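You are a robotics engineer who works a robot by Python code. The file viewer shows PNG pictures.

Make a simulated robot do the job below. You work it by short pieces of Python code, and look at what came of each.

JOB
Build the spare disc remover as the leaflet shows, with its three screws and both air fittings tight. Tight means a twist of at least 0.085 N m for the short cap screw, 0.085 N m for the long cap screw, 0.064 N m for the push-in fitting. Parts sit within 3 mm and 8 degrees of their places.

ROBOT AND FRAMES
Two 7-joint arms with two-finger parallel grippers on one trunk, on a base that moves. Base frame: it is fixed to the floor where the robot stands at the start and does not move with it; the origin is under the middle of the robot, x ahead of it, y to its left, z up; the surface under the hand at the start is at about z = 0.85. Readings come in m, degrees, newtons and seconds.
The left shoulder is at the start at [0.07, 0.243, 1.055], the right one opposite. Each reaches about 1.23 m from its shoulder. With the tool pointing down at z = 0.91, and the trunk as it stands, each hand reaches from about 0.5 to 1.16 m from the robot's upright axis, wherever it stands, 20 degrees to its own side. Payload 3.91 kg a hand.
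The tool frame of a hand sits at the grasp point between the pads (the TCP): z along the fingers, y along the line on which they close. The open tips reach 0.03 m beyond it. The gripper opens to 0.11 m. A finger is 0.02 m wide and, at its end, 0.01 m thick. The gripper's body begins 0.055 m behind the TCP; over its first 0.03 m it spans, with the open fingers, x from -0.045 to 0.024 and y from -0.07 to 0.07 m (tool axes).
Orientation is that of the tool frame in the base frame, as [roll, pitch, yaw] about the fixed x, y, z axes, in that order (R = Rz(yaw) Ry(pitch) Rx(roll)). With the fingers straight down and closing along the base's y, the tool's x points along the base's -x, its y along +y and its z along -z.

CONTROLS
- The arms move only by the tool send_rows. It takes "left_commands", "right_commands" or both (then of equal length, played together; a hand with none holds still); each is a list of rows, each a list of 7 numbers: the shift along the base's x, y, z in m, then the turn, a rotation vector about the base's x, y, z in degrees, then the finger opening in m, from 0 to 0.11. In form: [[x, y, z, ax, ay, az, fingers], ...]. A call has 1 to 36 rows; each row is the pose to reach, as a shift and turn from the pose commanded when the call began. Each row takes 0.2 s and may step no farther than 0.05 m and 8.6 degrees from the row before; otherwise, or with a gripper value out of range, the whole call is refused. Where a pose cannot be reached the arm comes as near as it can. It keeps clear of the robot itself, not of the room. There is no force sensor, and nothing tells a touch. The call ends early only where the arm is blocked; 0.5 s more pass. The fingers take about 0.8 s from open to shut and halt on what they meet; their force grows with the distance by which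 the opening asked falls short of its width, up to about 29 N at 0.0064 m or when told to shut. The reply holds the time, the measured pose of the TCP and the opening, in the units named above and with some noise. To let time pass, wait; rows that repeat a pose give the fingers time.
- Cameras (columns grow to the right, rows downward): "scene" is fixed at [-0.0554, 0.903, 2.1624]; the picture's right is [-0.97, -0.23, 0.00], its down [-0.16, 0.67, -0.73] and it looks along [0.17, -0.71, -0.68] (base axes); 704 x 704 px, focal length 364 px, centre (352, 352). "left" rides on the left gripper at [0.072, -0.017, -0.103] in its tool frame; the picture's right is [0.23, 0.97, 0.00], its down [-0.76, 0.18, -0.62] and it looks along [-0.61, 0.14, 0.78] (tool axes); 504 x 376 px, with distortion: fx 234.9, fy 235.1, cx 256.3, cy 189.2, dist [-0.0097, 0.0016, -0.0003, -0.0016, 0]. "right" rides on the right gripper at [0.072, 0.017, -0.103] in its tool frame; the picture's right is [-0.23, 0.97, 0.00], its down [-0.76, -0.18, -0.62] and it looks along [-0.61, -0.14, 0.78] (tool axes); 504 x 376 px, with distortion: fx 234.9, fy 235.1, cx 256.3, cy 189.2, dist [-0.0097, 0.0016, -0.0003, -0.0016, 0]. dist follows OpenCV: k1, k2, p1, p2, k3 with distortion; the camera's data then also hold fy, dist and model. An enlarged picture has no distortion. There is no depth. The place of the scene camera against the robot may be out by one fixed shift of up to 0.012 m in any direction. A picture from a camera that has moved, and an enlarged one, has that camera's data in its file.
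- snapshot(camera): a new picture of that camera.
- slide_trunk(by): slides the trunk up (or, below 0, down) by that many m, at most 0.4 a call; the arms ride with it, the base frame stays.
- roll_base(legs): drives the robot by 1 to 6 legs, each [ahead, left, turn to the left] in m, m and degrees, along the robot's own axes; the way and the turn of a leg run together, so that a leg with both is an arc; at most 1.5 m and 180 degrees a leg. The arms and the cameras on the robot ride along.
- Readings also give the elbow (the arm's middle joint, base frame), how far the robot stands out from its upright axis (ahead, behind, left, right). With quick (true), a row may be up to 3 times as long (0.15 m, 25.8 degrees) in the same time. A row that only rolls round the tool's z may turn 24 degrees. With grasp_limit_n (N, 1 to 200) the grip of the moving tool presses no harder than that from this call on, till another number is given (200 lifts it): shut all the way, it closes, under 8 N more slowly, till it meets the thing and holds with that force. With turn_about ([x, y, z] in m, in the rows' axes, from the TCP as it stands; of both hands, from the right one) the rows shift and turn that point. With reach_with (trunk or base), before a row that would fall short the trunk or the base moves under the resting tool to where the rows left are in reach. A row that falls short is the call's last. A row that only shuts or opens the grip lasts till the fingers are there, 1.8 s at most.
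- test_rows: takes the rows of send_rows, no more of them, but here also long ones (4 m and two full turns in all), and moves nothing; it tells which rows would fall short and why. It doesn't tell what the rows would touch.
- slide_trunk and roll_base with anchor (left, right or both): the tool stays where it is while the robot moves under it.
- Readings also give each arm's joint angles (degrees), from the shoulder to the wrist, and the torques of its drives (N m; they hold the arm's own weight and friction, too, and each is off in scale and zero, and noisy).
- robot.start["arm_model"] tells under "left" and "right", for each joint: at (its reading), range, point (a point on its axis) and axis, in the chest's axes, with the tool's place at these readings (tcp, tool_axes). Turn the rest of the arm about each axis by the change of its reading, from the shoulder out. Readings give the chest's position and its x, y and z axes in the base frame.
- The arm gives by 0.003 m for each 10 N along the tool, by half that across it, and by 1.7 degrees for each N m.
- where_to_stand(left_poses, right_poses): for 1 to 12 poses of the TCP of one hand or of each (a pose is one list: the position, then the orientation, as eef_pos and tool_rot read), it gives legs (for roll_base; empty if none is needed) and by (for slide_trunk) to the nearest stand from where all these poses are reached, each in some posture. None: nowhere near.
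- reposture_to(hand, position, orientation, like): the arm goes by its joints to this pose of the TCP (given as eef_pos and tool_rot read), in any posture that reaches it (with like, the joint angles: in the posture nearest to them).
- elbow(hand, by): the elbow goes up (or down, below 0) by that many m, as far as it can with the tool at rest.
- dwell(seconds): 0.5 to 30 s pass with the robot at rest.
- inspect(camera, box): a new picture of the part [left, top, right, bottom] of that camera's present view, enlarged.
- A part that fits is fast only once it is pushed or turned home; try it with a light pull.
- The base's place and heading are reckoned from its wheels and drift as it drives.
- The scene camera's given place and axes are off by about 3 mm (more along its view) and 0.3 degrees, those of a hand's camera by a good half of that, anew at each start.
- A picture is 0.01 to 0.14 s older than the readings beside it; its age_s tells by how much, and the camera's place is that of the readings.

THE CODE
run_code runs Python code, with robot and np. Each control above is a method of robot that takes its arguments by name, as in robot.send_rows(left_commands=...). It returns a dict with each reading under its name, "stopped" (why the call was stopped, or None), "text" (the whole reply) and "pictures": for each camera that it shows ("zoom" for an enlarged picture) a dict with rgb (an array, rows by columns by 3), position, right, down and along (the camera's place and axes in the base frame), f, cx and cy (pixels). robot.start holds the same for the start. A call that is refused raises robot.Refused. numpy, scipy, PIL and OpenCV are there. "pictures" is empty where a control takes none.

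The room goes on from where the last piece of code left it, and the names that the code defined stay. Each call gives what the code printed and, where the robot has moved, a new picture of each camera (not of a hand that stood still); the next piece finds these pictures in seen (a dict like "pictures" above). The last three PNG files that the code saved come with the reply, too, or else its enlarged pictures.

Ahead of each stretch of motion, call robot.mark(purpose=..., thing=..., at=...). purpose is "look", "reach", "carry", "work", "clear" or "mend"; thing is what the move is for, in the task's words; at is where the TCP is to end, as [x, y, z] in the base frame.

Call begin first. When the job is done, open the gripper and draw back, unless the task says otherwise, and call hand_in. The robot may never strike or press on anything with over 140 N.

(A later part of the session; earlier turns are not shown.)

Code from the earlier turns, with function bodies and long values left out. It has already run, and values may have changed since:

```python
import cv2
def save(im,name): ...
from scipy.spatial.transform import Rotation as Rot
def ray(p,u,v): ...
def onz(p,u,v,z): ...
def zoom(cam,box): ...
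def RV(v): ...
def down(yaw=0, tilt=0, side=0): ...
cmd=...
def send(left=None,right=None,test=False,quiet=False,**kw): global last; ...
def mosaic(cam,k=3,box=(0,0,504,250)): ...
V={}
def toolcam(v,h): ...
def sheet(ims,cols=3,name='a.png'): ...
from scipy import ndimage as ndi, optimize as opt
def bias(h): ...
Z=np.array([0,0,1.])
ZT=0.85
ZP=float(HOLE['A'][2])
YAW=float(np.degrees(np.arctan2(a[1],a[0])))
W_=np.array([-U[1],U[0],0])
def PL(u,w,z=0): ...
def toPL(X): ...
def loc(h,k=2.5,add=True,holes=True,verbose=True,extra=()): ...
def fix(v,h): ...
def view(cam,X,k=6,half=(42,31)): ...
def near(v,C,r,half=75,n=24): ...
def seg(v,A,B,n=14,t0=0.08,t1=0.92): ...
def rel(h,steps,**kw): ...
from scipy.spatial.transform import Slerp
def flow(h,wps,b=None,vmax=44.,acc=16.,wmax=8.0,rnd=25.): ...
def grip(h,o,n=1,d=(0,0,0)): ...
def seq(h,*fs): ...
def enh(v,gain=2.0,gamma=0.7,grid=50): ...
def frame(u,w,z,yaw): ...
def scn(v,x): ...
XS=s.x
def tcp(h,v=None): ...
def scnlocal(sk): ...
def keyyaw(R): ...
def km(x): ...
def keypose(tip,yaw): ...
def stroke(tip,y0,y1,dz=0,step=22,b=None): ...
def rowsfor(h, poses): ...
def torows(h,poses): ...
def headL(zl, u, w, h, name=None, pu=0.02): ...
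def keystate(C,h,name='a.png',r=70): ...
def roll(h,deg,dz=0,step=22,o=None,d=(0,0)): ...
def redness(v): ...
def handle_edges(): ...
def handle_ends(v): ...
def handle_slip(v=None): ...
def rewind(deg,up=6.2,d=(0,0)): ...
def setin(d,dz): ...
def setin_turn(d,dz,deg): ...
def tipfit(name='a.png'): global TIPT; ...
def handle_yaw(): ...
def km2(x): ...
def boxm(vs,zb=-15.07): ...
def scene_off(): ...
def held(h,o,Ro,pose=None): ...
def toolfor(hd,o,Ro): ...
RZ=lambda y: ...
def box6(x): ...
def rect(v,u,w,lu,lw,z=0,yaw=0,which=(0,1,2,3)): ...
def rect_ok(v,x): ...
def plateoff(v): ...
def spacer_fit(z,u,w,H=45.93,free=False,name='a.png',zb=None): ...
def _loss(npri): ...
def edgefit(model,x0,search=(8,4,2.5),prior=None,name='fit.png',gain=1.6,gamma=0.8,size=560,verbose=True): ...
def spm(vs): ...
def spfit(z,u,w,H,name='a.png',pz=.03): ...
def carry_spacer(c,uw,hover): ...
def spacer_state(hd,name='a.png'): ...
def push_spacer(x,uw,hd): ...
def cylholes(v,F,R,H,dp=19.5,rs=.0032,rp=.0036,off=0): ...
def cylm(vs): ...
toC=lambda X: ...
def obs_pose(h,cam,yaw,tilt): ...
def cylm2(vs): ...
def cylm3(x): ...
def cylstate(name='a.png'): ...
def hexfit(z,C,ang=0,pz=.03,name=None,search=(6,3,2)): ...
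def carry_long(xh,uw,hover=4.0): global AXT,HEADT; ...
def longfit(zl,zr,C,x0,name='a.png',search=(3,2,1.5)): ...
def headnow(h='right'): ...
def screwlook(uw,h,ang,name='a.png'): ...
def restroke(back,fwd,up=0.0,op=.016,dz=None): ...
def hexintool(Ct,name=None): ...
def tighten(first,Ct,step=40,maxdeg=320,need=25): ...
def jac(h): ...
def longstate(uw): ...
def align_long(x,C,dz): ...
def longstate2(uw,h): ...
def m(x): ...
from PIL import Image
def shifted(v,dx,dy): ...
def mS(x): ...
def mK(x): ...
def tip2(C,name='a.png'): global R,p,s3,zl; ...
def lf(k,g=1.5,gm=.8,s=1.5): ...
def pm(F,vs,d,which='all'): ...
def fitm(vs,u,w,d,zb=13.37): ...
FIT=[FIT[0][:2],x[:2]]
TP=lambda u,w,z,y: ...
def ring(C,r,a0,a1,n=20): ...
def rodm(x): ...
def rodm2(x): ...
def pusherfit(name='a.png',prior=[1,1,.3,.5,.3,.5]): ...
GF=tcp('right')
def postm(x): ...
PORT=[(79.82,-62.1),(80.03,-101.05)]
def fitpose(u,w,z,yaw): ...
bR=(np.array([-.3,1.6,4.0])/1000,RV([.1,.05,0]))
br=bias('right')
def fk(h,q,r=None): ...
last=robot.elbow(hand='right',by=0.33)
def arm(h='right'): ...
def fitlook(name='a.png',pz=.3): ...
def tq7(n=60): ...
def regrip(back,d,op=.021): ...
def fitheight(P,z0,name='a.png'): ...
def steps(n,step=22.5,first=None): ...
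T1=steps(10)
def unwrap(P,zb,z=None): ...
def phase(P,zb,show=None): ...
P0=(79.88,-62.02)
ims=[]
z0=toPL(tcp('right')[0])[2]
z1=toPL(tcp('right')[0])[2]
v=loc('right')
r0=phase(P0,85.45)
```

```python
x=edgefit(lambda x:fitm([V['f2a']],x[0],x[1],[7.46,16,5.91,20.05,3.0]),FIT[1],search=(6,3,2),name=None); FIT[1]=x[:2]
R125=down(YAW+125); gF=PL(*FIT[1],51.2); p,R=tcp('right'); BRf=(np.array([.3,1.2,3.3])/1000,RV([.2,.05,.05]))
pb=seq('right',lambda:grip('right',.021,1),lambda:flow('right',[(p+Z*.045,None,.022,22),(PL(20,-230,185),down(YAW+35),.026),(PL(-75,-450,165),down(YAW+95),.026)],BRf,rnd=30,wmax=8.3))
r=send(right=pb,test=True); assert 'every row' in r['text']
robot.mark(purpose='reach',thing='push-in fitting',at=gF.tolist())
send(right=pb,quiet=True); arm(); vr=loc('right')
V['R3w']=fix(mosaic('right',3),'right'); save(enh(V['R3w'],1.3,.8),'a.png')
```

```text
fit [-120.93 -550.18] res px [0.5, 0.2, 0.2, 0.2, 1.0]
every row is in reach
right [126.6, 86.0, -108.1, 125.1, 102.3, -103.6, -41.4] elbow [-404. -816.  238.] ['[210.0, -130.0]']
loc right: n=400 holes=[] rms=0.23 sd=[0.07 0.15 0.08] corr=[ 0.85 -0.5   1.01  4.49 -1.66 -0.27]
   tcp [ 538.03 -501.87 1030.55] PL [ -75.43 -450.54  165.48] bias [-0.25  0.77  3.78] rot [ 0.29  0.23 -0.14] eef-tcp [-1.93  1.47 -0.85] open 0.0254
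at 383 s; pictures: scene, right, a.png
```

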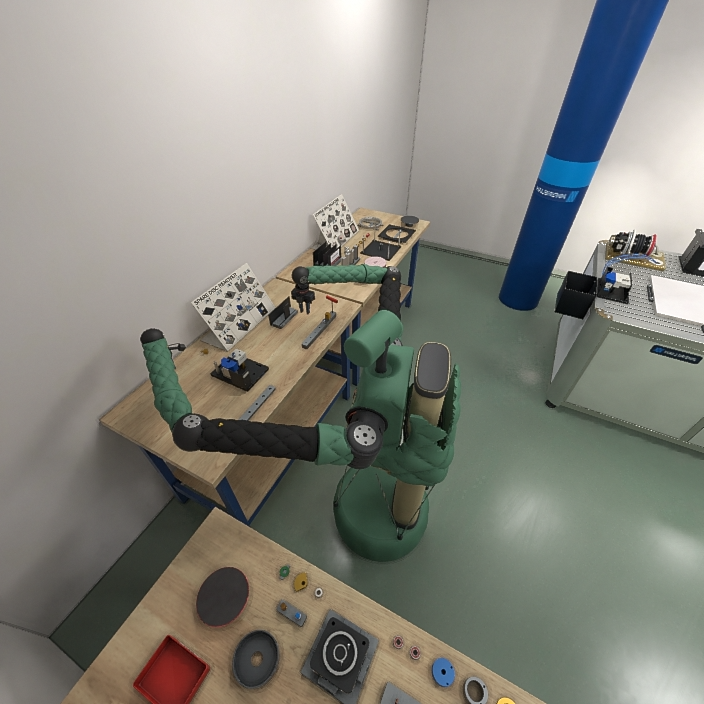

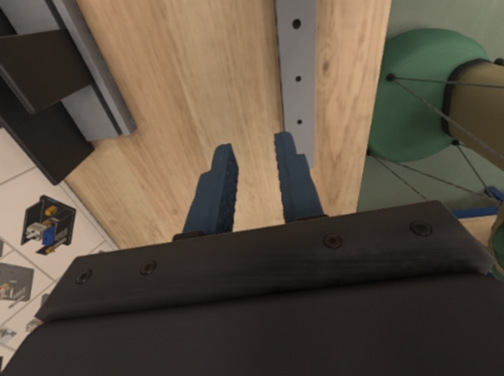

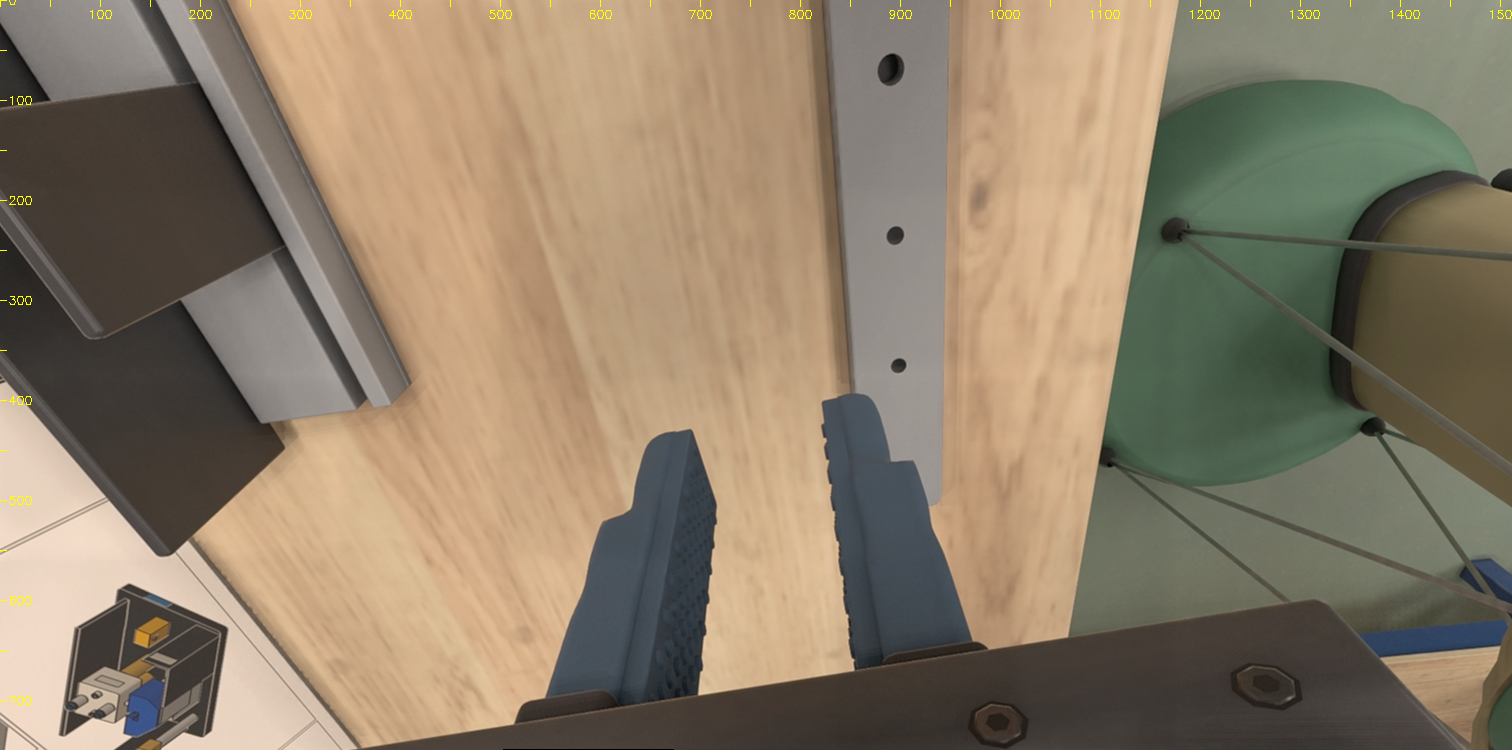

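```python
def fkfull(h,q):
    m=robot.start['arm_model'][h]; Rr=np.eye(3); t=np.zeros(3); pts=[]; ax=[]
    for i in range(7):
        P=Rr@np.array(m['point'][i])+t; a=Rr@np.array(m['axis'][i]); a/=np.linalg.norm(a); pts.append(P); ax.append(a)
        Ri=Rot.from_rotvec(a*np.radians(q[i]-m['at'][i])).as_matrix(); Rr=Ri@Rr; t=Ri@(t-P)+P
    A=np.array(last['chest axes']).T; c=np.array(last['chest position'])
    return np.array(pts)@A.T+c,np.array(ax)@A.T,A@(Rr@np.array(m['tcp'])+t)+c,A@Rr
def simarm(h,q0,rows,start,w=None):
    q=np.array(q0,float); lim=np.array(robot.start['arm_model'][h]['range']); _,_,p0,Ra=fkfull(h,q); out=[]
    dp=p0-start[0]; Rfix=start[1].T@Ra; prev=start; Wi=np.diag(np.ones(7) if w is None else w)
    for row in rows:
        sl=Slerp([0,1],Rot.from_matrix([prev[1],row[1]]))
        for s in np.linspace(0,1,5)[1:]:
            pt=prev[0]+(row[0]-prev[0])*s+dp; Rt=sl(s).as_matrix()@Rfix
            for it in range(2):
                P,Ax,p,Ra=fkfull(h,q); J=np.vstack([np.cross(Ax,p-P).T,Ax.T]); e=np.r_[pt-p,Rot.from_matrix(Rt@Ra.T).as_rotvec()]
                q=np.clip(q+np.degrees(Wi@J.T@np.linalg.solve(J@Wi@J.T+1e-6*np.eye(6),e)),lim[:,0],lim[:,1])
        prev=row; out.append(q.copy())
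    return out
def keygap(q):
    P,_,_,_=fkfull('right',q); t=np.linspace(0,1,40)[:,None]; fa=np.vstack([P[3]+t*(P[5]-P[3]),P[1]+t*(P[3]-P[1])])
    hs=np.array([PL(u,-649.5-(u+121)*.15,108) for u in np.linspace(-157,-85,8)]); return np.linalg.norm(fa[:,None]-hs[None],axis=2).min()*1000
qA=[128,34,-126,102.4,116,-73,81.5]
Q=simarm('right',qA,pb,pb[0]); print(np.round(Q[-1]),'seen',last['right_joint angles'])
st=(GF[0]-br[0],GF[1],0); keep=cmd['right']; cmd['right']=list(st)
old=flow('right',[(GF[0]+Z*.02,None,0,12),(PL(-105,-470,125),down(YAW+160),0),(PL(30,-190,170),down(YAW+215),0)],bR,rnd=30); cmd['right']=keep
Q=simarm('right',V['f1']['q'],old,st)
for q,r_ in zip(Q,old): print(toPL(r_[0]).round(0),q.round(0),round(keygap(q)))
Image.fromarray(seen['scene']['rgb']).resize((64,64)).save('a.png')
```

```text
[ 141.   86. -120.  124.  106. -103.  -40.] seen [126.6, 86.0, -108.1, 125.1, 102.3, -103.6, -41.4]
[-120. -505.   56.] [  40.  103.  -38.  131.   99.  -85. -104.] 184
[-120. -504.   68.] [  40.  102.  -37.  131.  100.  -87. -104.] 192
[-115. -495.   84.] [  41.  100.  -34.  130.  100.  -90. -106.] 200
[-106. -476.  111.] [  42.   95.  -29.  129.  100.  -97. -108.] 205
[ -90. -442.  126.] [  45.   84.  -26.  128.   98. -107. -109.] 174
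[ -72. -405.  132.] [  49.   75.  -27.  127.   96. -114. -112.] 129
[ -54. -368.  138.] [  56.   69.  -32.  125.   95. -115. -116.] 96
[ -36. -330.  144.] [  63.   65.  -39.  123.   94. -115. -120.] 76
[ -18. -293.  150.] [  69.   61.  -46.  121.   94. -115. -125.] 59
[  -1. -256.  156.] [  74.   57.  -51.  118.   94. -115. -131.] 44
[  16. -222.  161.] [  77.   54.  -54.  115.   93. -115. -136.] 37
[  26. -200.  165.] [  79.   51.  -56.  113.   93. -115. -140.] 50
[  31. -191.  166.] [  79.   50.  -57.  112.   93. -115. -141.] 58
at 383 s; pictures: a.png
```

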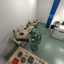

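```python
BRf=(np.array([.2,1.0,3.4])/1000,RV([.25,.1,-.05]))
p1=flow('right',[(gF+Z*.05,down(YAW+122),.026),(gF,R125,.026,16)],BRf,rnd=25)
keep=cmd['right']; cmd['right']=list(p1[-1])
p2=flow('right',[(gF+Z*.02,None,0,12),(PL(-105,-510,125),down(YAW+135),0),(PL(30,-220,170),down(YAW+205),0),(*fitpose(PORT[1][0],PORT[1][1]-3,122,240),0),(*fitpose(*PORT[1],96,240),0,14)],bR,rnd=30)
cmd['right']=keep
Q=simarm('right',last['right_joint angles'],p1+p2,cmd['right'])
for q,r_ in zip(Q,p1+p2): print(toPL(r_[0]).round(0),q.round(0),'elbow',toPL(fkfull('right',q)[0][3]).round(0),round(keygap(q)))
Image.fromarray(seen['scene']['rgb']).resize((64,64)).save('a.png')
```

```text
[ -79. -460.  156.] [ 127.   87. -108.  125.  102. -104.  -45.] elbow [-413. -820.  228.] 207
[ -89. -481.  142.] [ 126.   90. -108.  126.  100. -104.  -53.] elbow [-435. -828.  210.] 198
[-102. -511.  124.] [ 126.   95. -109.  127.   98. -105.  -64.] elbow [-468. -836.  186.] 187
[-115. -538.  106.] [ 126.   99. -109.  128.   95. -106.  -75.] elbow [-498. -841.  164.] 175
[-120. -549.   90.] [ 125.  101. -110.  128.   94. -105.  -80.] elbow [-512. -843.  154.] 165
[-121. -551.   75.] [ 124.  101. -111.  128.   93. -104.  -82.] elbow [-519. -843.  150.] 154
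[-121. -551.   59.] [ 123.  102. -112.  129.   91. -102.  -83.] elbow [-523. -843.  147.] 143
[-121. -551.   48.] [ 123.  102. -113.  129.   90. -101.  -84.] elbow [-525. -844.  146.] 136
[-121. -551.   57.] [ 123.  102. -112.  128.   91. -102.  -84.] elbow [-523. -843.  147.] 142
[-120. -550.   69.] [ 124.  101. -111.  128.   92. -103.  -84.] elbow [-518. -843.  150.] 150
[-115. -538.   86.] [ 125.   99. -110.  128.   94. -104.  -85.] elbow [-503. -842.  160.] 162
[-106. -515.  112.] [ 126.   96. -110.  128.   97. -105.  -87.] elbow [-476. -838.  179.] 179
[ -93. -486.  125.] [ 126.   92. -110.  127.   99. -103.  -91.] elbow [-445. -831.  201.] 188
[ -78. -454.  130.] [ 125.   88. -110.  126.  100. -101.  -96.] elbow [-413. -820.  225.] 193
[ -63. -422.  135.] [ 125.   83. -110.  125.  101.  -99. -101.] elbow [-381. -806.  247.] 198
[ -48. -390.  140.] [ 124.   79. -110.  124.  102.  -97. -106.] elbow [-350. -790.  269.] 204
[ -33. -357.  145.] [ 123.   74. -110.  122.  103.  -95. -112.] elbow [-320. -770.  288.] 212
[ -18. -325.  150.] [ 122.   70. -110.  121.  104.  -94. -117.] elbow [-291. -748.  306.] 219
[  -2. -293.  155.] [ 121.   66. -109.  118.  105.  -92. -124.] elbow [-264. -724.  321.] 227
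[  13. -260.  160.] [ 120.   62. -108.  116.  106.  -91. -130.] elbow [-238. -698.  334.] 234
[  27. -228.  164.] [ 119.   58. -107.  114.  107.  -91. -137.] elbow [-214. -671.  344.] 241
[  39. -202.  164.] [ 118.   55. -107.  111.  107.  -90. -143.] elbow [-196. -649.  350.] 241
[  50. -177.  162.] [ 116.   52. -106.  109.  107.  -90. -150.] elbow [-179. -627.  352.] 243
[  61. -151.  160.] [ 115.   49. -105.  107.  107.  -89. -157.] elbow [-162. -603.  354.] 246
[  72. -125.  157.] [ 114.   46. -104.  105.  107.  -89. -165.] elbow [-147. -580.  355.] 251
[  79. -108.  152.] [ 113.   44. -104.  103.  106.  -89. -170.] elbow [-137. -563.  353.] 254
[  80. -104.  139.] [ 112.   44. -104.  103.  106.  -88. -170.] elbow [-134. -560.  348.] 251
[  80. -103.  129.] [ 111.   44. -105.  103.  105.  -87. -170.] elbow [-132. -560.  344.] 248
at 383 s; pictures: a.png
```

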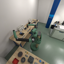

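```python
send(right=p1,quiet=True); arm(); vr=loc('right')
z=view('right',PL(*FIT[1],25)); xf=edgefit(lambda x:fitm([z],x[0],x[1],[7.46,16,5.91,20.05,3.0]),FIT[1],search=(6,3,2),name=None)
d=np.r_[xf[:2],51.4]-toPL(tcp('right')[0]); print(d)
V['sen2']=view('right',PL(-121,-598,32),3,(84,62))
send(right=seq('right',lambda:grip('right',.02,1,tuple(d)),lambda:grip('right',0,1)),quiet=True); print(last['right_opening'])
vr=loc('right'); z=view('right',PL(*FIT[1],25)); GF=tcp('right')
xf=edgefit(lambda x:[m for i,m in enumerate(fitm([z],x[0],x[1],[7.46,16,5.91,20.05,3.0])) if i not in (1,2)],xf,search=(4,2),name='a.png',gain=1.3,size=400)
FT=GF[1].T@(PL(xf[0],xf[1],13.37)-GF[0]); print(FT*1000)
```

```text
right [124.5, 101.8, -113.6, 128.7, 90.3, -102.2, -83.4] elbow [-522. -842.  140.] ['[250.0, -80.0]']
loc right: n=400 holes=[] rms=0.27 sd=[0.1  0.12 0.06] corr=[ 1.16 -2.36  0.62  2.39 -1.2   2.19]
   tcp [ 469.61 -588.08  917.24] PL [-121.85 -550.33   52.17] bias [-0.73  1.07  4.37] rot [-0.23  0.13 -0.08] eef-tcp [-1.71  0.68 -0.64] open 0.0254
fit [-121.05 -550.  ] res px [0.2, 0.2, 0.3, 0.3, 0.5]
[ 0.803   0.3333 -0.77  ]
0.0136
loc right: n=400 holes=[] rms=0.23 sd=[0.09 0.11 0.06] corr=[ 1.21  0.25  0.89  1.63 -1.27  0.13]
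   tcp [ 470.99 -587.92  915.75] PL [-120.56 -549.85   50.68] bias [-0.21  1.09  3.65] rot [-0.2   0.14 -0.12] eef-tcp [-3.29  0.62  1.35] open 0.0136
fit [-120.73 -549.97] res px [0.3, 0.3, 0.6]
[-0.2692  0.0827 37.3089]
at 385 s; pictures: scene, right, a.png
```

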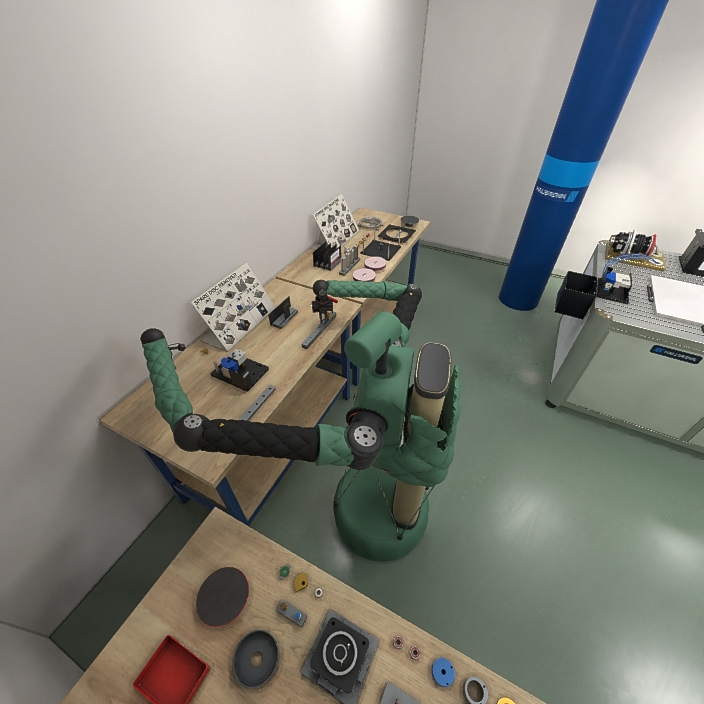

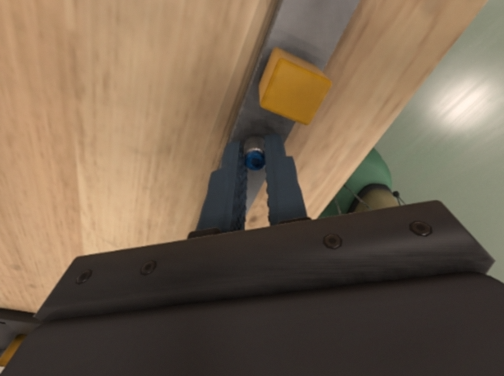

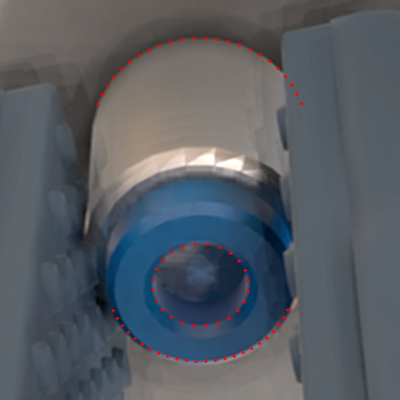

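```python
v=V['R3w']; c=toolcam(v,'right')
for q in [(822,400),(868,398),(889,461),(914,461),(935,530),(972,642)]:
    o,d=ray(c,*q); t=(0.010-o[0])/d[0]; print(q,((o+t*d)*1000).round(1))
print('opening',v['open'])
br=bias('right'); p0=GF[0]
p2=flow('right',[(p0+Z*.02+bR[0]-br[0],None,0,12),(PL(-105,-510,125),down(YAW+135),0),(PL(30,-220,170),down(YAW+205),0),(*fitpose(PORT[1][0],PORT[1][1]-3,122,238),0),(*fitpose(*PORT[1],96,238),0,14)],(np.array([-.8,1.7,3.7])/1000,RV([0,.15,-.1])),rnd=30)
Q=simarm('right',last['right_joint angles'],p2,cmd['right']); print(min(keygap(q) for q in Q))
r=send(right=p2,test=True); assert 'every row' in r['text'] and min(keygap(q) for q in Q)>110
robot.mark(purpose='carry',thing='push-in fitting',at=fitpose(*PORT[1],89,238)[0].tolist())
send(right=p2,quiet=True); arm()
x=fitlook()
z=view('right',PL(*PORT[1],85.1)); edgefit(lambda x:[near(z,PL(x[0],x[1],85.1),.00375,60)],PORT[1],search=(4,2),name=None)
```

```text
(822, 400) [10.  13.6 28.1]
(868, 398) [10.  22.5 24.7]
(889, 461) [10.  23.3  0.1]
(914, 461) [10.  27.2 -1.5]
(935, 530) [ 10.   27.1 -21. ]
(972, 642) [ 10.   27.3 -43.8]
opening 0.0254
139.57641307141975
every row is in reach
right [114.0, 44.0, -107.2, 104.0, 105.6, -85.3, -167.9] elbow [-138. -562.  355.] ['[350.0, 0.0]']
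loc right: n=400 holes=[] rms=0.24 sd=[0.11 0.09 0.1 ] corr=[ 1.27 -0.68  0.99  1.46  0.93  0.51]
   tcp [ 770.88 -198.55  998.43] PL [  80.24 -101.27  133.36] bias [-0.78  1.19  3.75] rot [ 0.1  -0.05 -0.02] eef-tcp [-1.58  0.35  0.07] open 0.0136
plate landmarks off by {'sq': [0.16, -0.05], 'slotF': [0.02, -0.15]}
fit [  80.38 -101.39   96.35] res px [0.3, 0.6, 0.5]
   from grip [  80.28 -101.45   96.05] in tool [-0.16  0.14 37.01] open 0.0136 tq7 0.07
fit [  79.99 -101.42] res px [0.1]
at 390 s; pictures: scene, right, a.png
```

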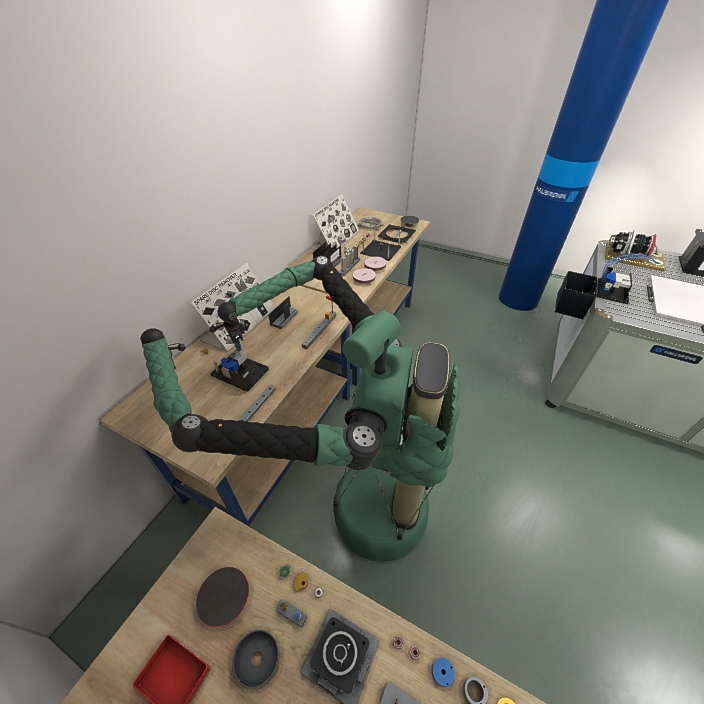

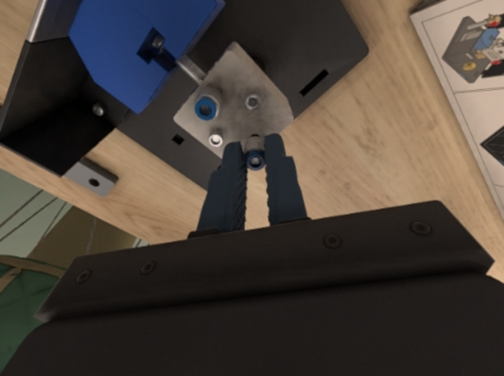

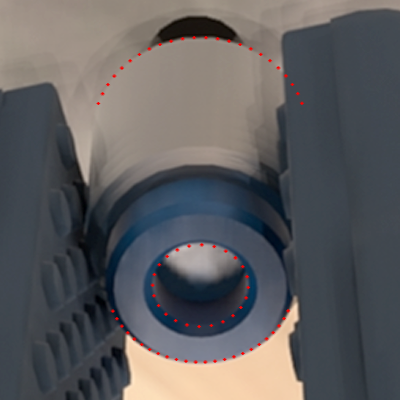

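```python
send(right=rel('right',[(-.25,.3,-1.5,1),(-.25,.3,-5,1),(-.25,.3,-8.6,1)]),quiet=True)
x=fitlook()
if 88.3<x[2]<89.9 and np.hypot(x[0]-80.03,x[1]+101.1)<.8:
    robot.mark(purpose='work',thing='push-in fitting',at=fitpose(*PORT[1],85.1,238)[0].tolist())
    send(right=roll('right',325,-.3),quiet=True); arm(); x=fitlook()
```

```text
loc right: n=400 holes=[] rms=0.25 sd=[0.09 0.09 0.09] corr=[ 1.49 -1.71  0.98  0.16  0.63  1.08]
   tcp [ 770.69 -198.41  991.01] PL [  80.03 -101.18  125.94] bias [-0.79  0.98  4.93] rot [ 0.09 -0.06 -0.09] eef-tcp [-2.09  1.21 -0.41] open 0.0136
plate landmarks off by {'sq': [0.17, -0.09], 'slotF': [0.01, -0.17]}
fit [  80.28 -101.2    89.01] res px [0.2, 0.3, 0.4]
   from grip [  80.08 -101.36   88.63] in tool [-0.03  0.17 36.93] open 0.0136 tq7 0.04
right [128.5, 37.9, -128.7, 104.0, 116.4, -71.7, 152.4] elbow [-167. -525.  461.] ['[30.0, -330.0]']
loc right: n=400 holes=[] rms=0.29 sd=[0.08 0.11 0.05] corr=[ 0.67  0.39  1.09 -0.66  2.42  5.78]
   tcp [ 770.6  -198.26  990.08] PL [  79.9  -101.05  125.01] bias [-0.89  1.13  4.3 ] rot [ 0.14  0.2  -0.19] eef-tcp [-1.6  -0.44 -0.18] open 0.0136
plate landmarks off by {'sq': [0.13, 0.0], 'slotN': [-0.06, 0.05]}
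fit [  80.03 -100.99   88.08] res px [0.1, 0.2, 0.5]
   from grip [  79.94 -101.24   87.7 ] in tool [-0.02  0.19 36.93] open 0.0136 tq7 0.06
at 394 s; pictures: scene, right, a.png
```

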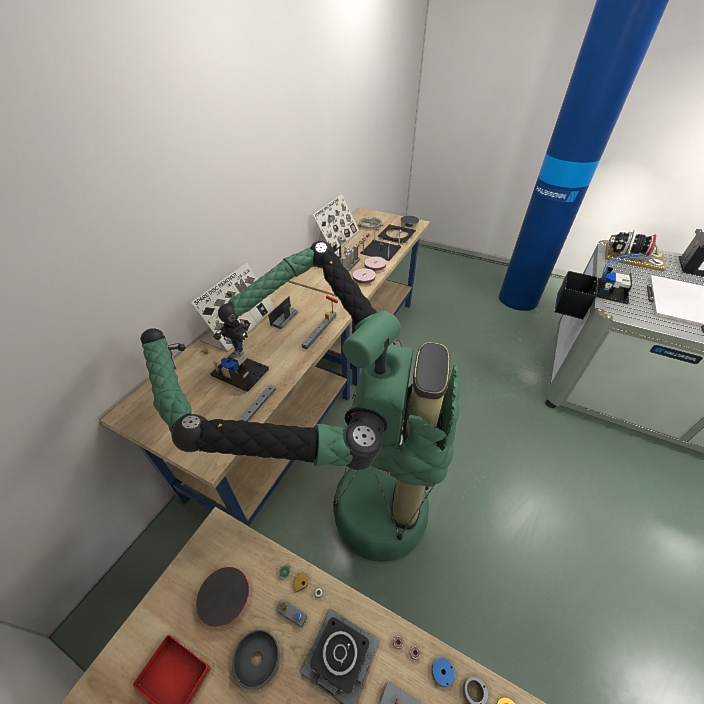

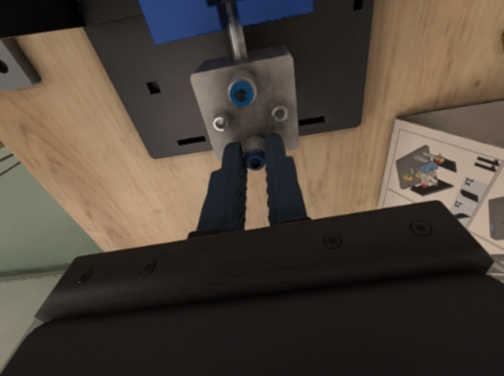

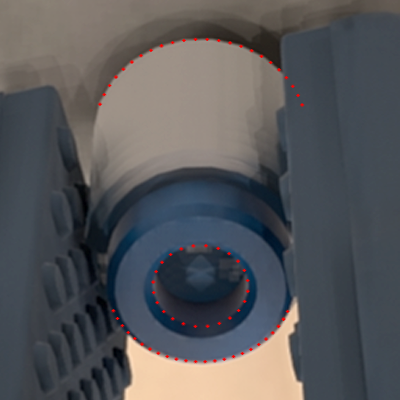

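```python
P1=(80.03,-101.02)
restroke(325,325,1.2,op=.021)
restroke(325,325,0.2,op=.021)
loc('right'); x=fitheight(P1,86.3,None)
restroke(325,325,0.3,op=.021,dz=-.8)
v=loc('right'); plateoff(v); x=fitheight(P1,85.5)
```

```text
grip 0.0136 0.0136
grip 0.0136 0.0136
loc right: n=400 holes=[] rms=0.25 sd=[0.08 0.1  0.04] corr=[-0.25  0.67 -0.05  0.32  1.68  1.57]
   tcp [ 770.57 -198.19  988.69] PL [  79.85 -101.    123.62] bias [-0.92  1.2   3.32] rot [ 0.19  0.21 -0.02] eef-tcp [-2.17 -0.41  0.41] open 0.0136
fit [  79.98 -100.98   86.24] res px [0.0, 0.2, 0.3]
grip 0.0135 0.0139
loc right: n=400 holes=[] rms=0.23 sd=[0.08 0.1  0.04] corr=[ 0.25 -0.32  1.36 -0.26  1.6   7.56]
   tcp [ 770.72 -197.47  988.39] PL [  79.84 -100.25  123.32] bias [-0.76  1.92  3.52] rot [0.2  0.23 0.22] eef-tcp [-2.32  0.07 -0.79] open 0.0139
plate landmarks off by {'sq': [0.13, -0.01], 'slotN': [-0.06, 0.09]}
fit [  79.98 -100.98   86.03] res px [0.0, 0.2, 0.3]
at 419 s; pictures: scene, a.png
```

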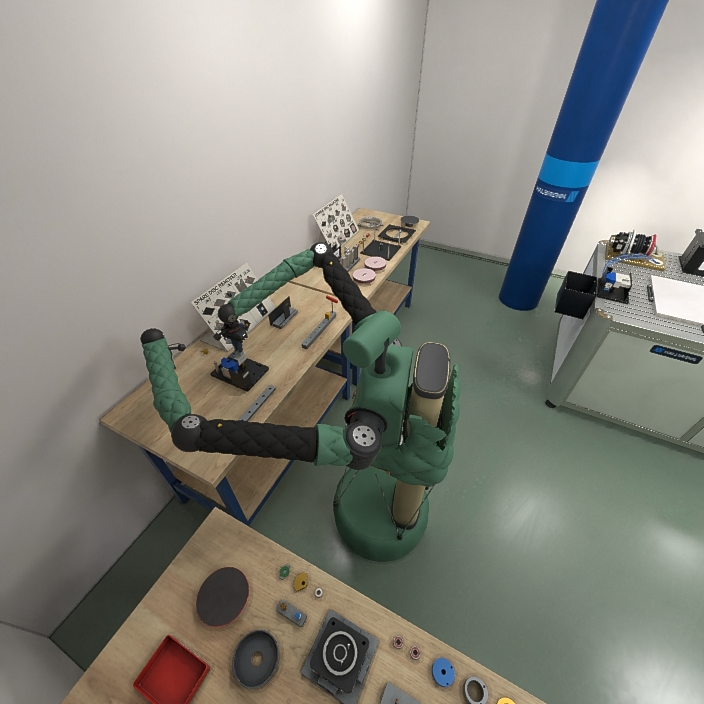

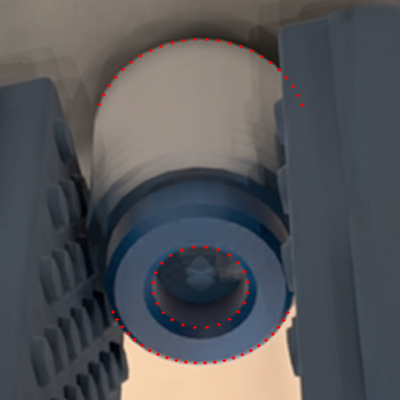

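```python
ims=[]
def stretch(im):
    g=im.astype(float).mean(2); g=g-ndi.gaussian_filter1d(g,25,axis=1); return np.repeat(np.clip(128+g*14,0,255)[...,None],3,2).astype(np.uint8)
r0=phase(P1,86.0); print(np.round(r0[:3],2)); ims.append(stretch(r0[3]))
send(right=roll('right',8,0),quiet=True); r0=phase(P1,86.0); ims.append(stretch(r0[3])); print(np.round(r0[:3],2),last['right_joint angles'][-1],last['right_opening'])
save(cv2.resize(np.vstack(ims),None,fx=1.5,fy=1.5),'a.png')
z=V['f1seat']=view('right',PL(*P0,95)); x=edgefit(lambda x:fitm([z],x[0],x[1],[7.46,16,5.91,20.05,3.0],x[2]),[*P0,85.6],search=(6,3,2),prior=[.1,.1,2],name='b.png',gain=1.3,size=450)
```

```text
[ 1.64 -0.4   0.35]
[10.27  0.19  0.73] 160.6 0.0135
fit [ 79.89 -62.15  86.1 ] res px [0.2, 0.0, 0.3, 0.4, 0.2]
at 420 s; pictures: scene, right, a.png, b.png
```

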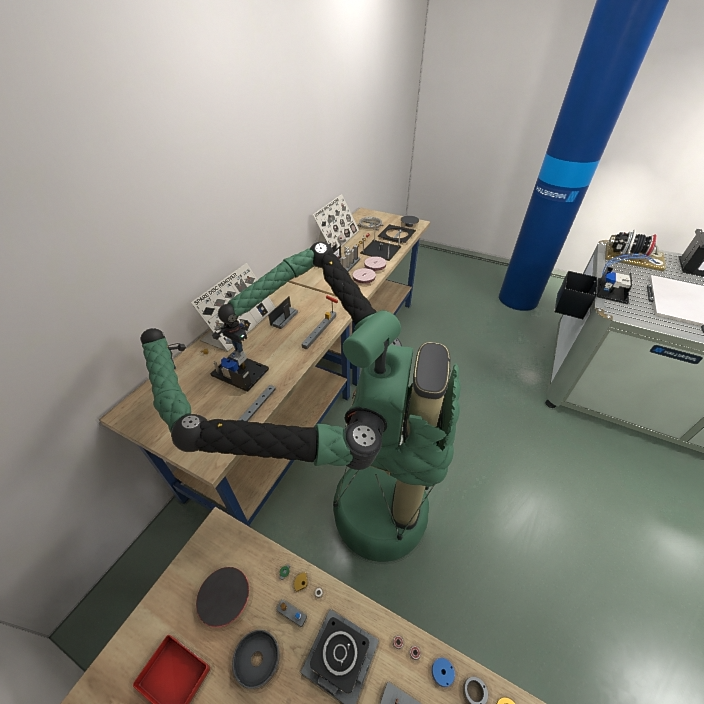

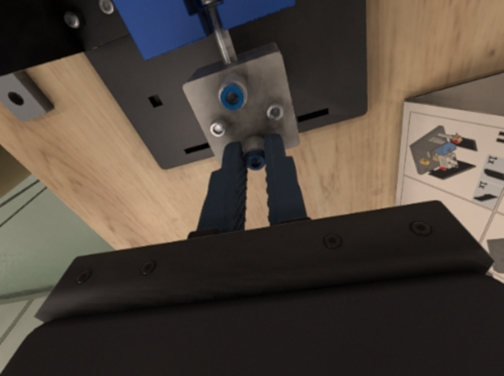

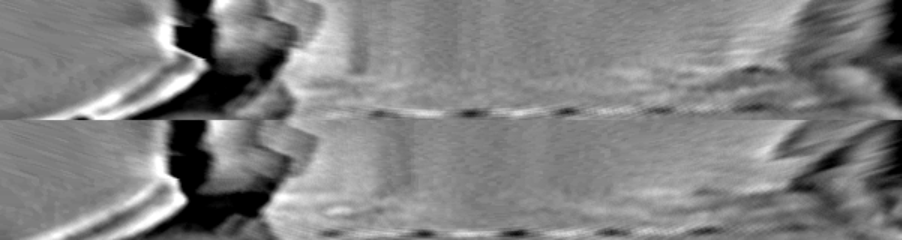

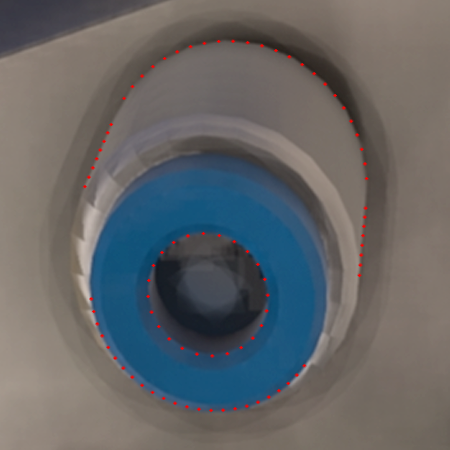

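```python
def boxedges(v,F,a,b,H,rr=1.2,skip=()):
    """outline and the clear edges of a box with rounded edges, as the camera sees it"""
    o=F(0,0,0); ex=(F(1,0,0)-o)*1000; ey=(F(0,1,0)-o)*1000; ez=(F(0,0,1)-o)*1000; c=(v['position']-o)*1000; cx,cy=c@ex,c@ey
    k=rr*.3; M=[]; fx={1:cx>a,-1:cx<-a}; fy={1:cy>b,-1:cy<-b}
    for s in (1,-1):
        if fx[s]:
            if ('bx',s) not in skip: M.append(seg(v,F(s*(a-k),-b,k),F(s*(a-k),b,k),12,.15,.85))
        elif ('tx',s) not in skip: M.append(seg(v,F(s*(a-k),-b,H-k),F(s*(a-k),b,H-k),12,.15,.85))
        if fy[s]:
            if ('by',s) not in skip: M.append(seg(v,F(-a,s*(b-k),k),F(a,s*(b-k),k),12,.15,.85))
        elif ('ty',s) not in skip: M.append(seg(v,F(-a,s*(b-k),H-k),F(a,s*(b-k),H-k),12,.15,.85))
        for t in (1,-1):
            if fx[s]!=fy[t] and ('v',s,t) not in skip: M.append(seg(v,F(s*(a-k),t*(b-k),0),F(s*(a-k),t*(b-k),H),12,.15,.85))
    return M
vs=[V['rk2a'],V['sen1'],V['sen2']]
print([toPL(onz(vs[0],*q,ZP+.048)) for q in ((190,183),(360,148),(363,338),(205,371))])
xs_=edgefit(lambda x:sum([boxedges(v,frame(x[0],x[1],13.37,x[2]),*x[3:]) for v in vs],[]),[-121,-598,0,14,10,35],search=(16,10,6,3,2),prior=[3,3,3,2,2,3],name='a.png',gain=1.2,size=420)
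vs=[V['noz1'],V['noz2']]
xn=edgefit(lambda x:sum([boxedges(v,frame(x[0],x[1],-15.07,x[2]),*x[3:]) for v in vs],[]),[314.4,-88.3,30,10,10,21.3],search=(10,6,3,2),prior=[3,3,5,2,2,3],name='b.png',gain=1.2,size=420)
```

```text
[array([-134.36, -605.95,   48.  ]), array([-133.86, -585.63,   48.  ]), array([-109.68, -585.59,   48.  ]), array([-109.77, -606.13,   48.  ])]
fit [-120.96 -596.      0.33   12.91   10.97   33.2 ] res px [1.5, 1.0, 1.5, 0.6, 0.6, 0.4, 0.7, 0.5, 0.5, 0.6, 0.6, 1.6, 0.9, 0.2, 0.4, 0.0, 0.7, 0.8]
fit [313.64 -87.72  29.28  10.23  10.    22.44] res px [0.5, 0.2, 0.1, 0.4, 0.0, 0.1, 0.5, 1.0, 0.2, 0.2, 0.3, 0.5]
at 420 s; pictures: a.png, b.png
```

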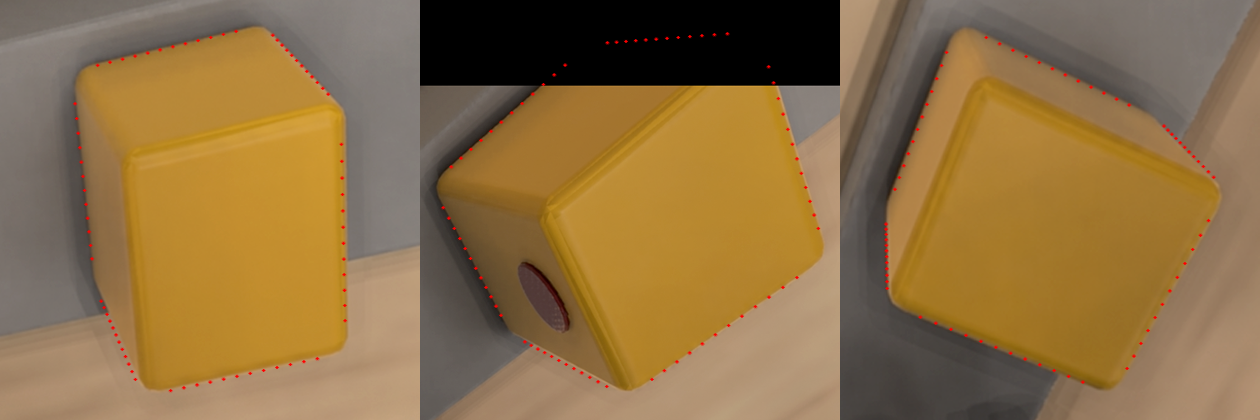

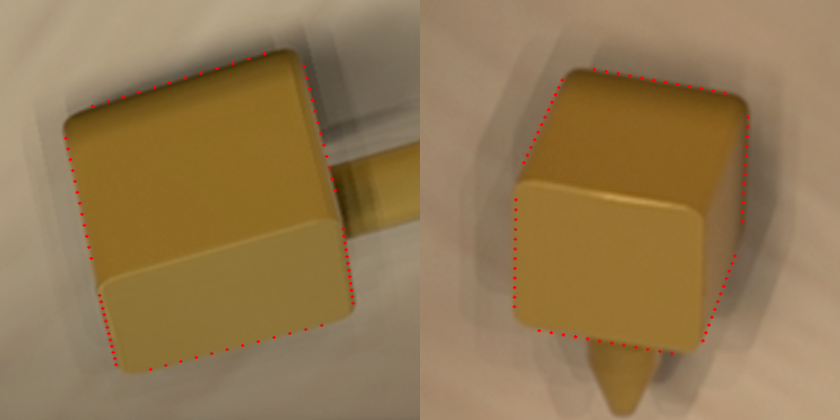

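```python
loc('right',verbose=False); z=V['leafE']=fix(mosaic('right',4,(380,50,504,145)),'right'); g2=scn(zoom('scene',[180,290,250,360]),XS)
sheet([enh(z,1.3,.9),enh(g2,1.1,.9)],2)
```

```text
at 420 s; pictures: a.png
```

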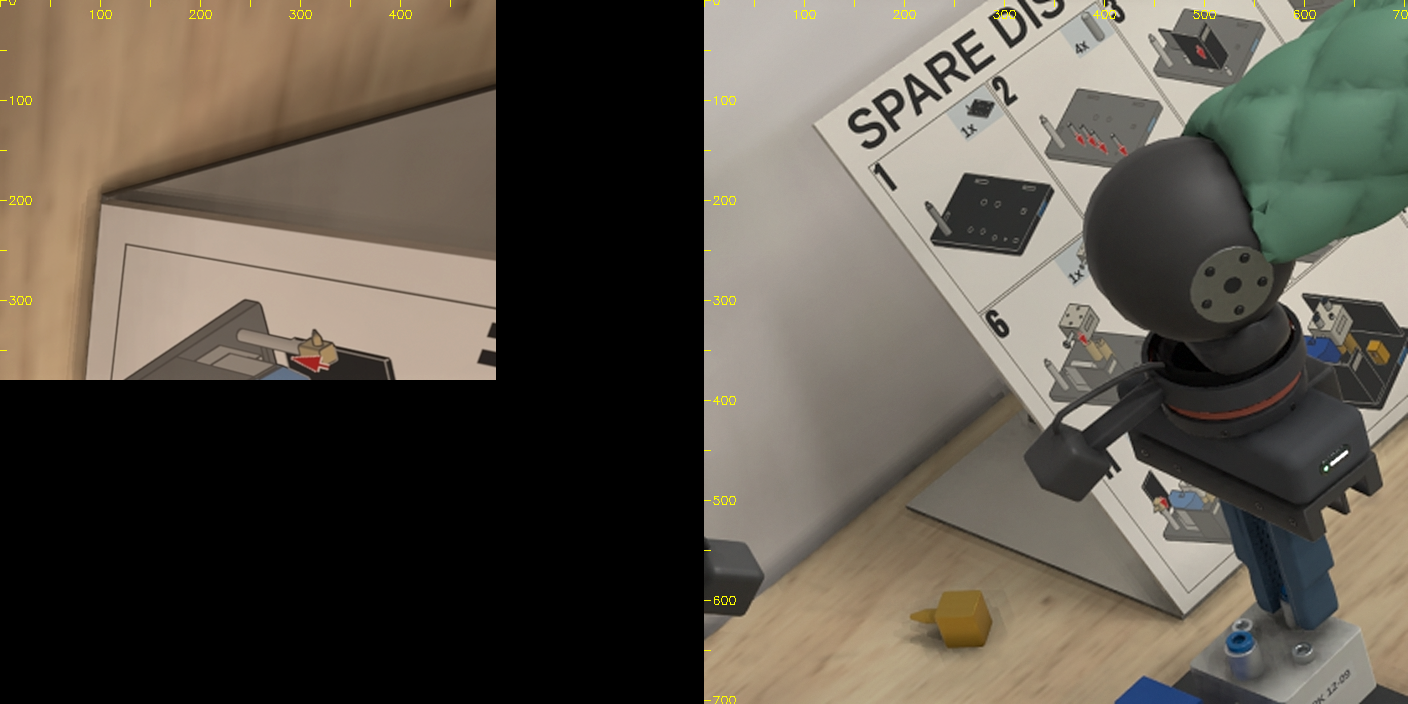

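```python
def onw(v,a,b,w):
    o,d=ray(v,a,b); O=PL(0,w,0); t=((O-o)@W_)/(d@W_); return o+t*d
print('foot',toPL(onz(z,101,195,ZT)),toPL(onz(z,495,86,ZT)),toPL(onz(g2,907-704,508,ZT)),toPL(onz(g2,1184-704,617,ZT)))
E0_,E1_=onw(g2,1184-704,613,-146.5),onw(g2,812-704,125,-146.5); print('board',toPL(E0_),toPL(E1_))
o,d=ray(z,495,258); e=(E1_-E0_)/np.linalg.norm(E1_-E0_); n=np.cross(e,W_); t=((E0_-o)@n)/(d@n); print('edge from hand camera',toPL(o+t*d))
def hull(p,R,op,h='left'):
    g=lambda xs,ys,zs:np.array([[a,b,c] for a in xs for b in ys for c in zs],float)
    L=np.linspace; cy=-17 if h=='left' else 17
    P=[g(L(-25,25,6),L(-70,70,15),L(-110,-55,6)),g([-46],L(-20,20,5),L(-115,-55,6)),g(L(50,100,6),L(cy-24,cy+24,5),L(-135,-88,5)),g([-10,10],[op*500+15,-op*500-15],L(-55,30,9))]
    th=L(0,2*np.pi,24); P+=[np.c_[r*np.cos(th),r*np.sin(th),0*th+zz] for r,zz in ((42,-115),(42,-140),(50,-165),(58,-190),(50,-220))]
    return p+np.vstack(P)/1000@R.T
def boardgap(X):
    a=(X-E0_)@e; b=(X-E0_)@n; c=(X-E0_)@W_; Lb=np.linalg.norm(E1_-E0_)
    return np.sqrt(np.clip(np.maximum(-a,a-Lb),0,None)**2+np.clip(np.abs(b)-.003,0,None)**2+np.clip(c,0,None)**2).min()*1000
FN=frame(xn[0],xn[1],-15.07,xn[2]); Rn=down(YAW+xn[2])
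for off in (0,10,15,20,25,30):
    print(off,'final',round(boardgap(hull(FN(0,off,35),Rn,.07)),1),'way down',round(min(boardgap(hull(FN(0,off,zz),Rn,.07)) for zz in range(35,120,5)),1))
Image.fromarray(seen['scene']['rgb']).resize((64,64)).save('a.png')
```

```text
foot [ 222.64 -146.45  -15.07] [ 308.59 -146.76  -15.07] [ 411.58 -145.71  -15.07] [ 223.41 -147.59  -15.07]
board [ 221.01 -146.5   -10.25] [ 373.32 -146.5   247.06]
edge from hand camera [ 259.04 -146.69   53.99]
0 final 0.0 way down 0.0
10 final 7.5 way down 0.0
15 final 9.1 way down 0.0
20 final 8.1 way down 2.9
25 final 9.1 way down 7.3
30 final 12.1 way down 11.7
at 420 s; pictures: a.png
```

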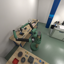

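```python
SEN=xs_.copy(); NOZ=xn.copy()
gS=PL(SEN[0],SEN[1],63); RS=down(YAW+90+SEN[2]); p,R=tcp('right'); BRs=(np.array([-.4,1.1,4.0])/1000,RV([-.1,.1,-.1]))
pb=seq('right',lambda:grip('right',.021,1),lambda:flow('right',[(p+Z*.04,None,.022,22),(PL(30,-250,185),down(YAW-30),.032),(PL(-100,-540,165),down(YAW+75),.04),(gS+Z*.045,RS,.038),(gS,RS,.036,16)],BRs,rnd=30,wmax=8.3))
gN=FN(0,28,34.5); BLn=(np.array([.5,1.2,1.2])/1000,RV([0,.1,.05]))
pa=flow('left',[(PL(270,40,125),down(YAW+32),.09),(FN(0,31,85),Rn,.088),(gN,Rn,.088,16)],BLn,rnd=30)
pa=[(cmd['left'][0],cmd['left'][1],.095)]*(len(pb)-len(pa)-4)+pa
r=send(left=pa,right=pb,test=True)
Q=simarm('right',last['right_joint angles'],pb,cmd['right']); print('key gap',round(min(keygap(q) for q in Q)),Q[-1].round(0),toPL(fkfull('right',Q[-1])[0][3]).round(0))
QL=simarm('left',last['left_joint angles'],pa,cmd['left']); print(QL[-1].round(0),toPL(fkfull('left',QL[-1])[0][3]).round(0))
print(len(pa),len(pb),'hands apart',min(round(np.linalg.norm(pa[min(i,len(pa)-1)][0]-pb[i][0])*1000) for i in range(len(pb))),'board',min(round(boardgap(hull(a[0]+BLn[0],a[1],a[2])),1) for a in pa))
hs=np.array([PL(u,-649.5-(u+121)*.15+2,108) for u in np.linspace(-157,-85,30)])
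print('hand to key',min(round(np.linalg.norm(hull(b[0]+BRs[0],b[1],b[2],'right')[:,None]-hs[None],axis=2).min()*1000-10,1) for b in pb))
Image.fromarray(seen['scene']['rgb']).resize((64,64)).save('a.png')
```

```text
every row is in reach
key gap 130 [ 137.  107. -120.  125.   89. -109.  -56.] [-540. -835.   98.]
[  94.  -10.  -99.   34.  -80.   87. -120.] [-160.  159.  230.]
26 30 hands apart 312 board 10.4
hand to key 13.2
at 420 s; pictures: scene, a.png
```

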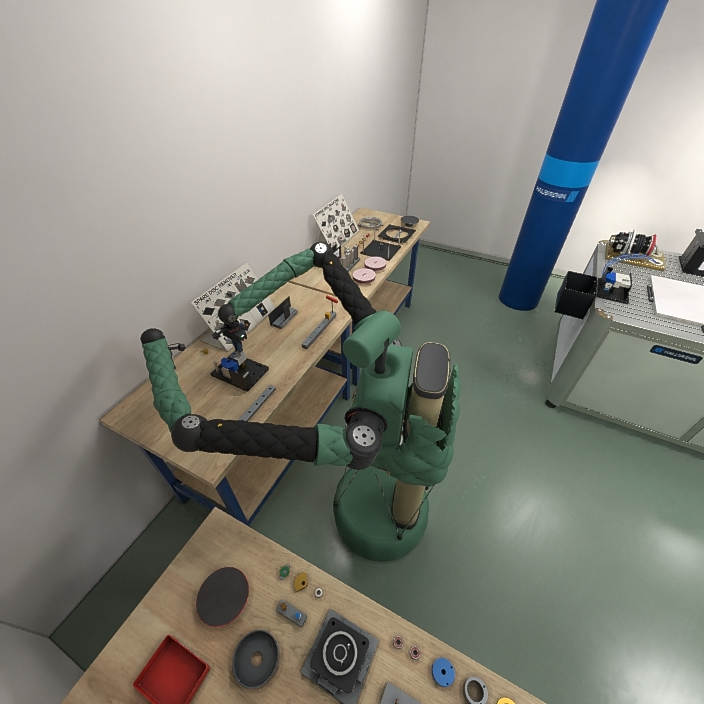

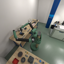

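```python
robot.mark(purpose='reach',thing='yellow sensor',at=gS.tolist())
send(left=pa,right=pb,quiet=True); arm(); arm('left')
vl=loc('left'); vr=loc('right')
V['sen3']=view('right',PL(SEN[0],SEN[1],32),6,(50,42)); V['noz3']=view('left',FN(0,0,11),6,(50,42))
vs=[V['rk2a'],V['sen1'],V['sen2'],V['sen3']]
SEN=edgefit(lambda x:sum([boxedges(v,frame(x[0],x[1],13.37,x[2]),*x[3:]) for v in vs],[]),SEN,search=(6,3,2),prior=[3,3,3,2,2,3],name=None)
x=edgefit(lambda x:boxedges(V['sen3'],frame(x[0],x[1],13.37,x[2]),*x[3:]),SEN,search=(6,3,2),prior=[3,3,3,.1,.1,.3],name='a.png',gain=1.2,size=450)
vs=[V['noz1'],V['noz2'],V['noz3']]
NOZ=edgefit(lambda x:sum([boxedges(v,frame(x[0],x[1],-15.07,x[2]),*x[3:]) for v in vs],[]),NOZ,search=(10,6,3,2),prior=[3,3,5,2,2,3],name='b.png',gain=1.2,size=420)
```

```text
right [127.8, 105.2, -114.2, 125.6, 89.2, -105.3, -55.0] elbow [-546. -843.  127.] ['[220.0, -110.0]']
left [93.4, -10.4, -98.3, 33.0, -80.7, 87.5, -120.9] elbow [-162.  156.  228.] ['[40.0, -290.0]']
loc left: n=400 holes=[] rms=0.26 sd=[0.09 0.07 0.08] corr=[-0.11  0.72 -0.96  0.94 -0.64 -0.66]
   tcp [ 993.58 -213.07  884.26] PL [300.19 -63.45  19.2 ] bias [0.7  1.   0.97] rot [0.02 0.15 0.34] eef-tcp [ 0.12  0.67 -0.46] open 0.0882
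loc right: n=177 holes=[] rms=0.32 sd=[0.1  0.15 0.09] corr=[-0.52  0.45  0.1   1.33 -2.83  0.95]
   tcp [ 460.46 -633.29  927.15] PL [-120.21 -596.43   62.08] bias [0.23 0.51 3.08] rot [ 0.09 -0.06  0.16] eef-tcp [-2.36  0.99 -1.15] open 0.0365
fit [-121.   -595.94    0.24   12.92   10.91   33.01] res px [0.9, 1.2, 1.2, 0.3, 0.2, 0.0, 0.8, 0.5, 0.2, 0.2, 2.3, 1.7, 1.0, 0.4, 0.2, 0.0, 1.2, 0.1, 0.1, 0.0, 0.7, 0.5, 0.2, 0.7]
fit [-121.04 -595.94    0.07   12.96   10.91   33.04] res px [0.0, 0.0, 0.8, 0.9, 0.4, 0.7]
fit [313.55 -87.71  29.21  10.2   10.15  22.31] res px [1.0, 0.5, 0.2, 0.5, 0.2, 0.2, 0.1, 0.4, 0.6, 0.2, 0.2, 0.7, 0.6, 0.5, 0.2, 0.5, 0.7, 0.5]
at 427 s; pictures: scene, right, left, a.png, b.png
```

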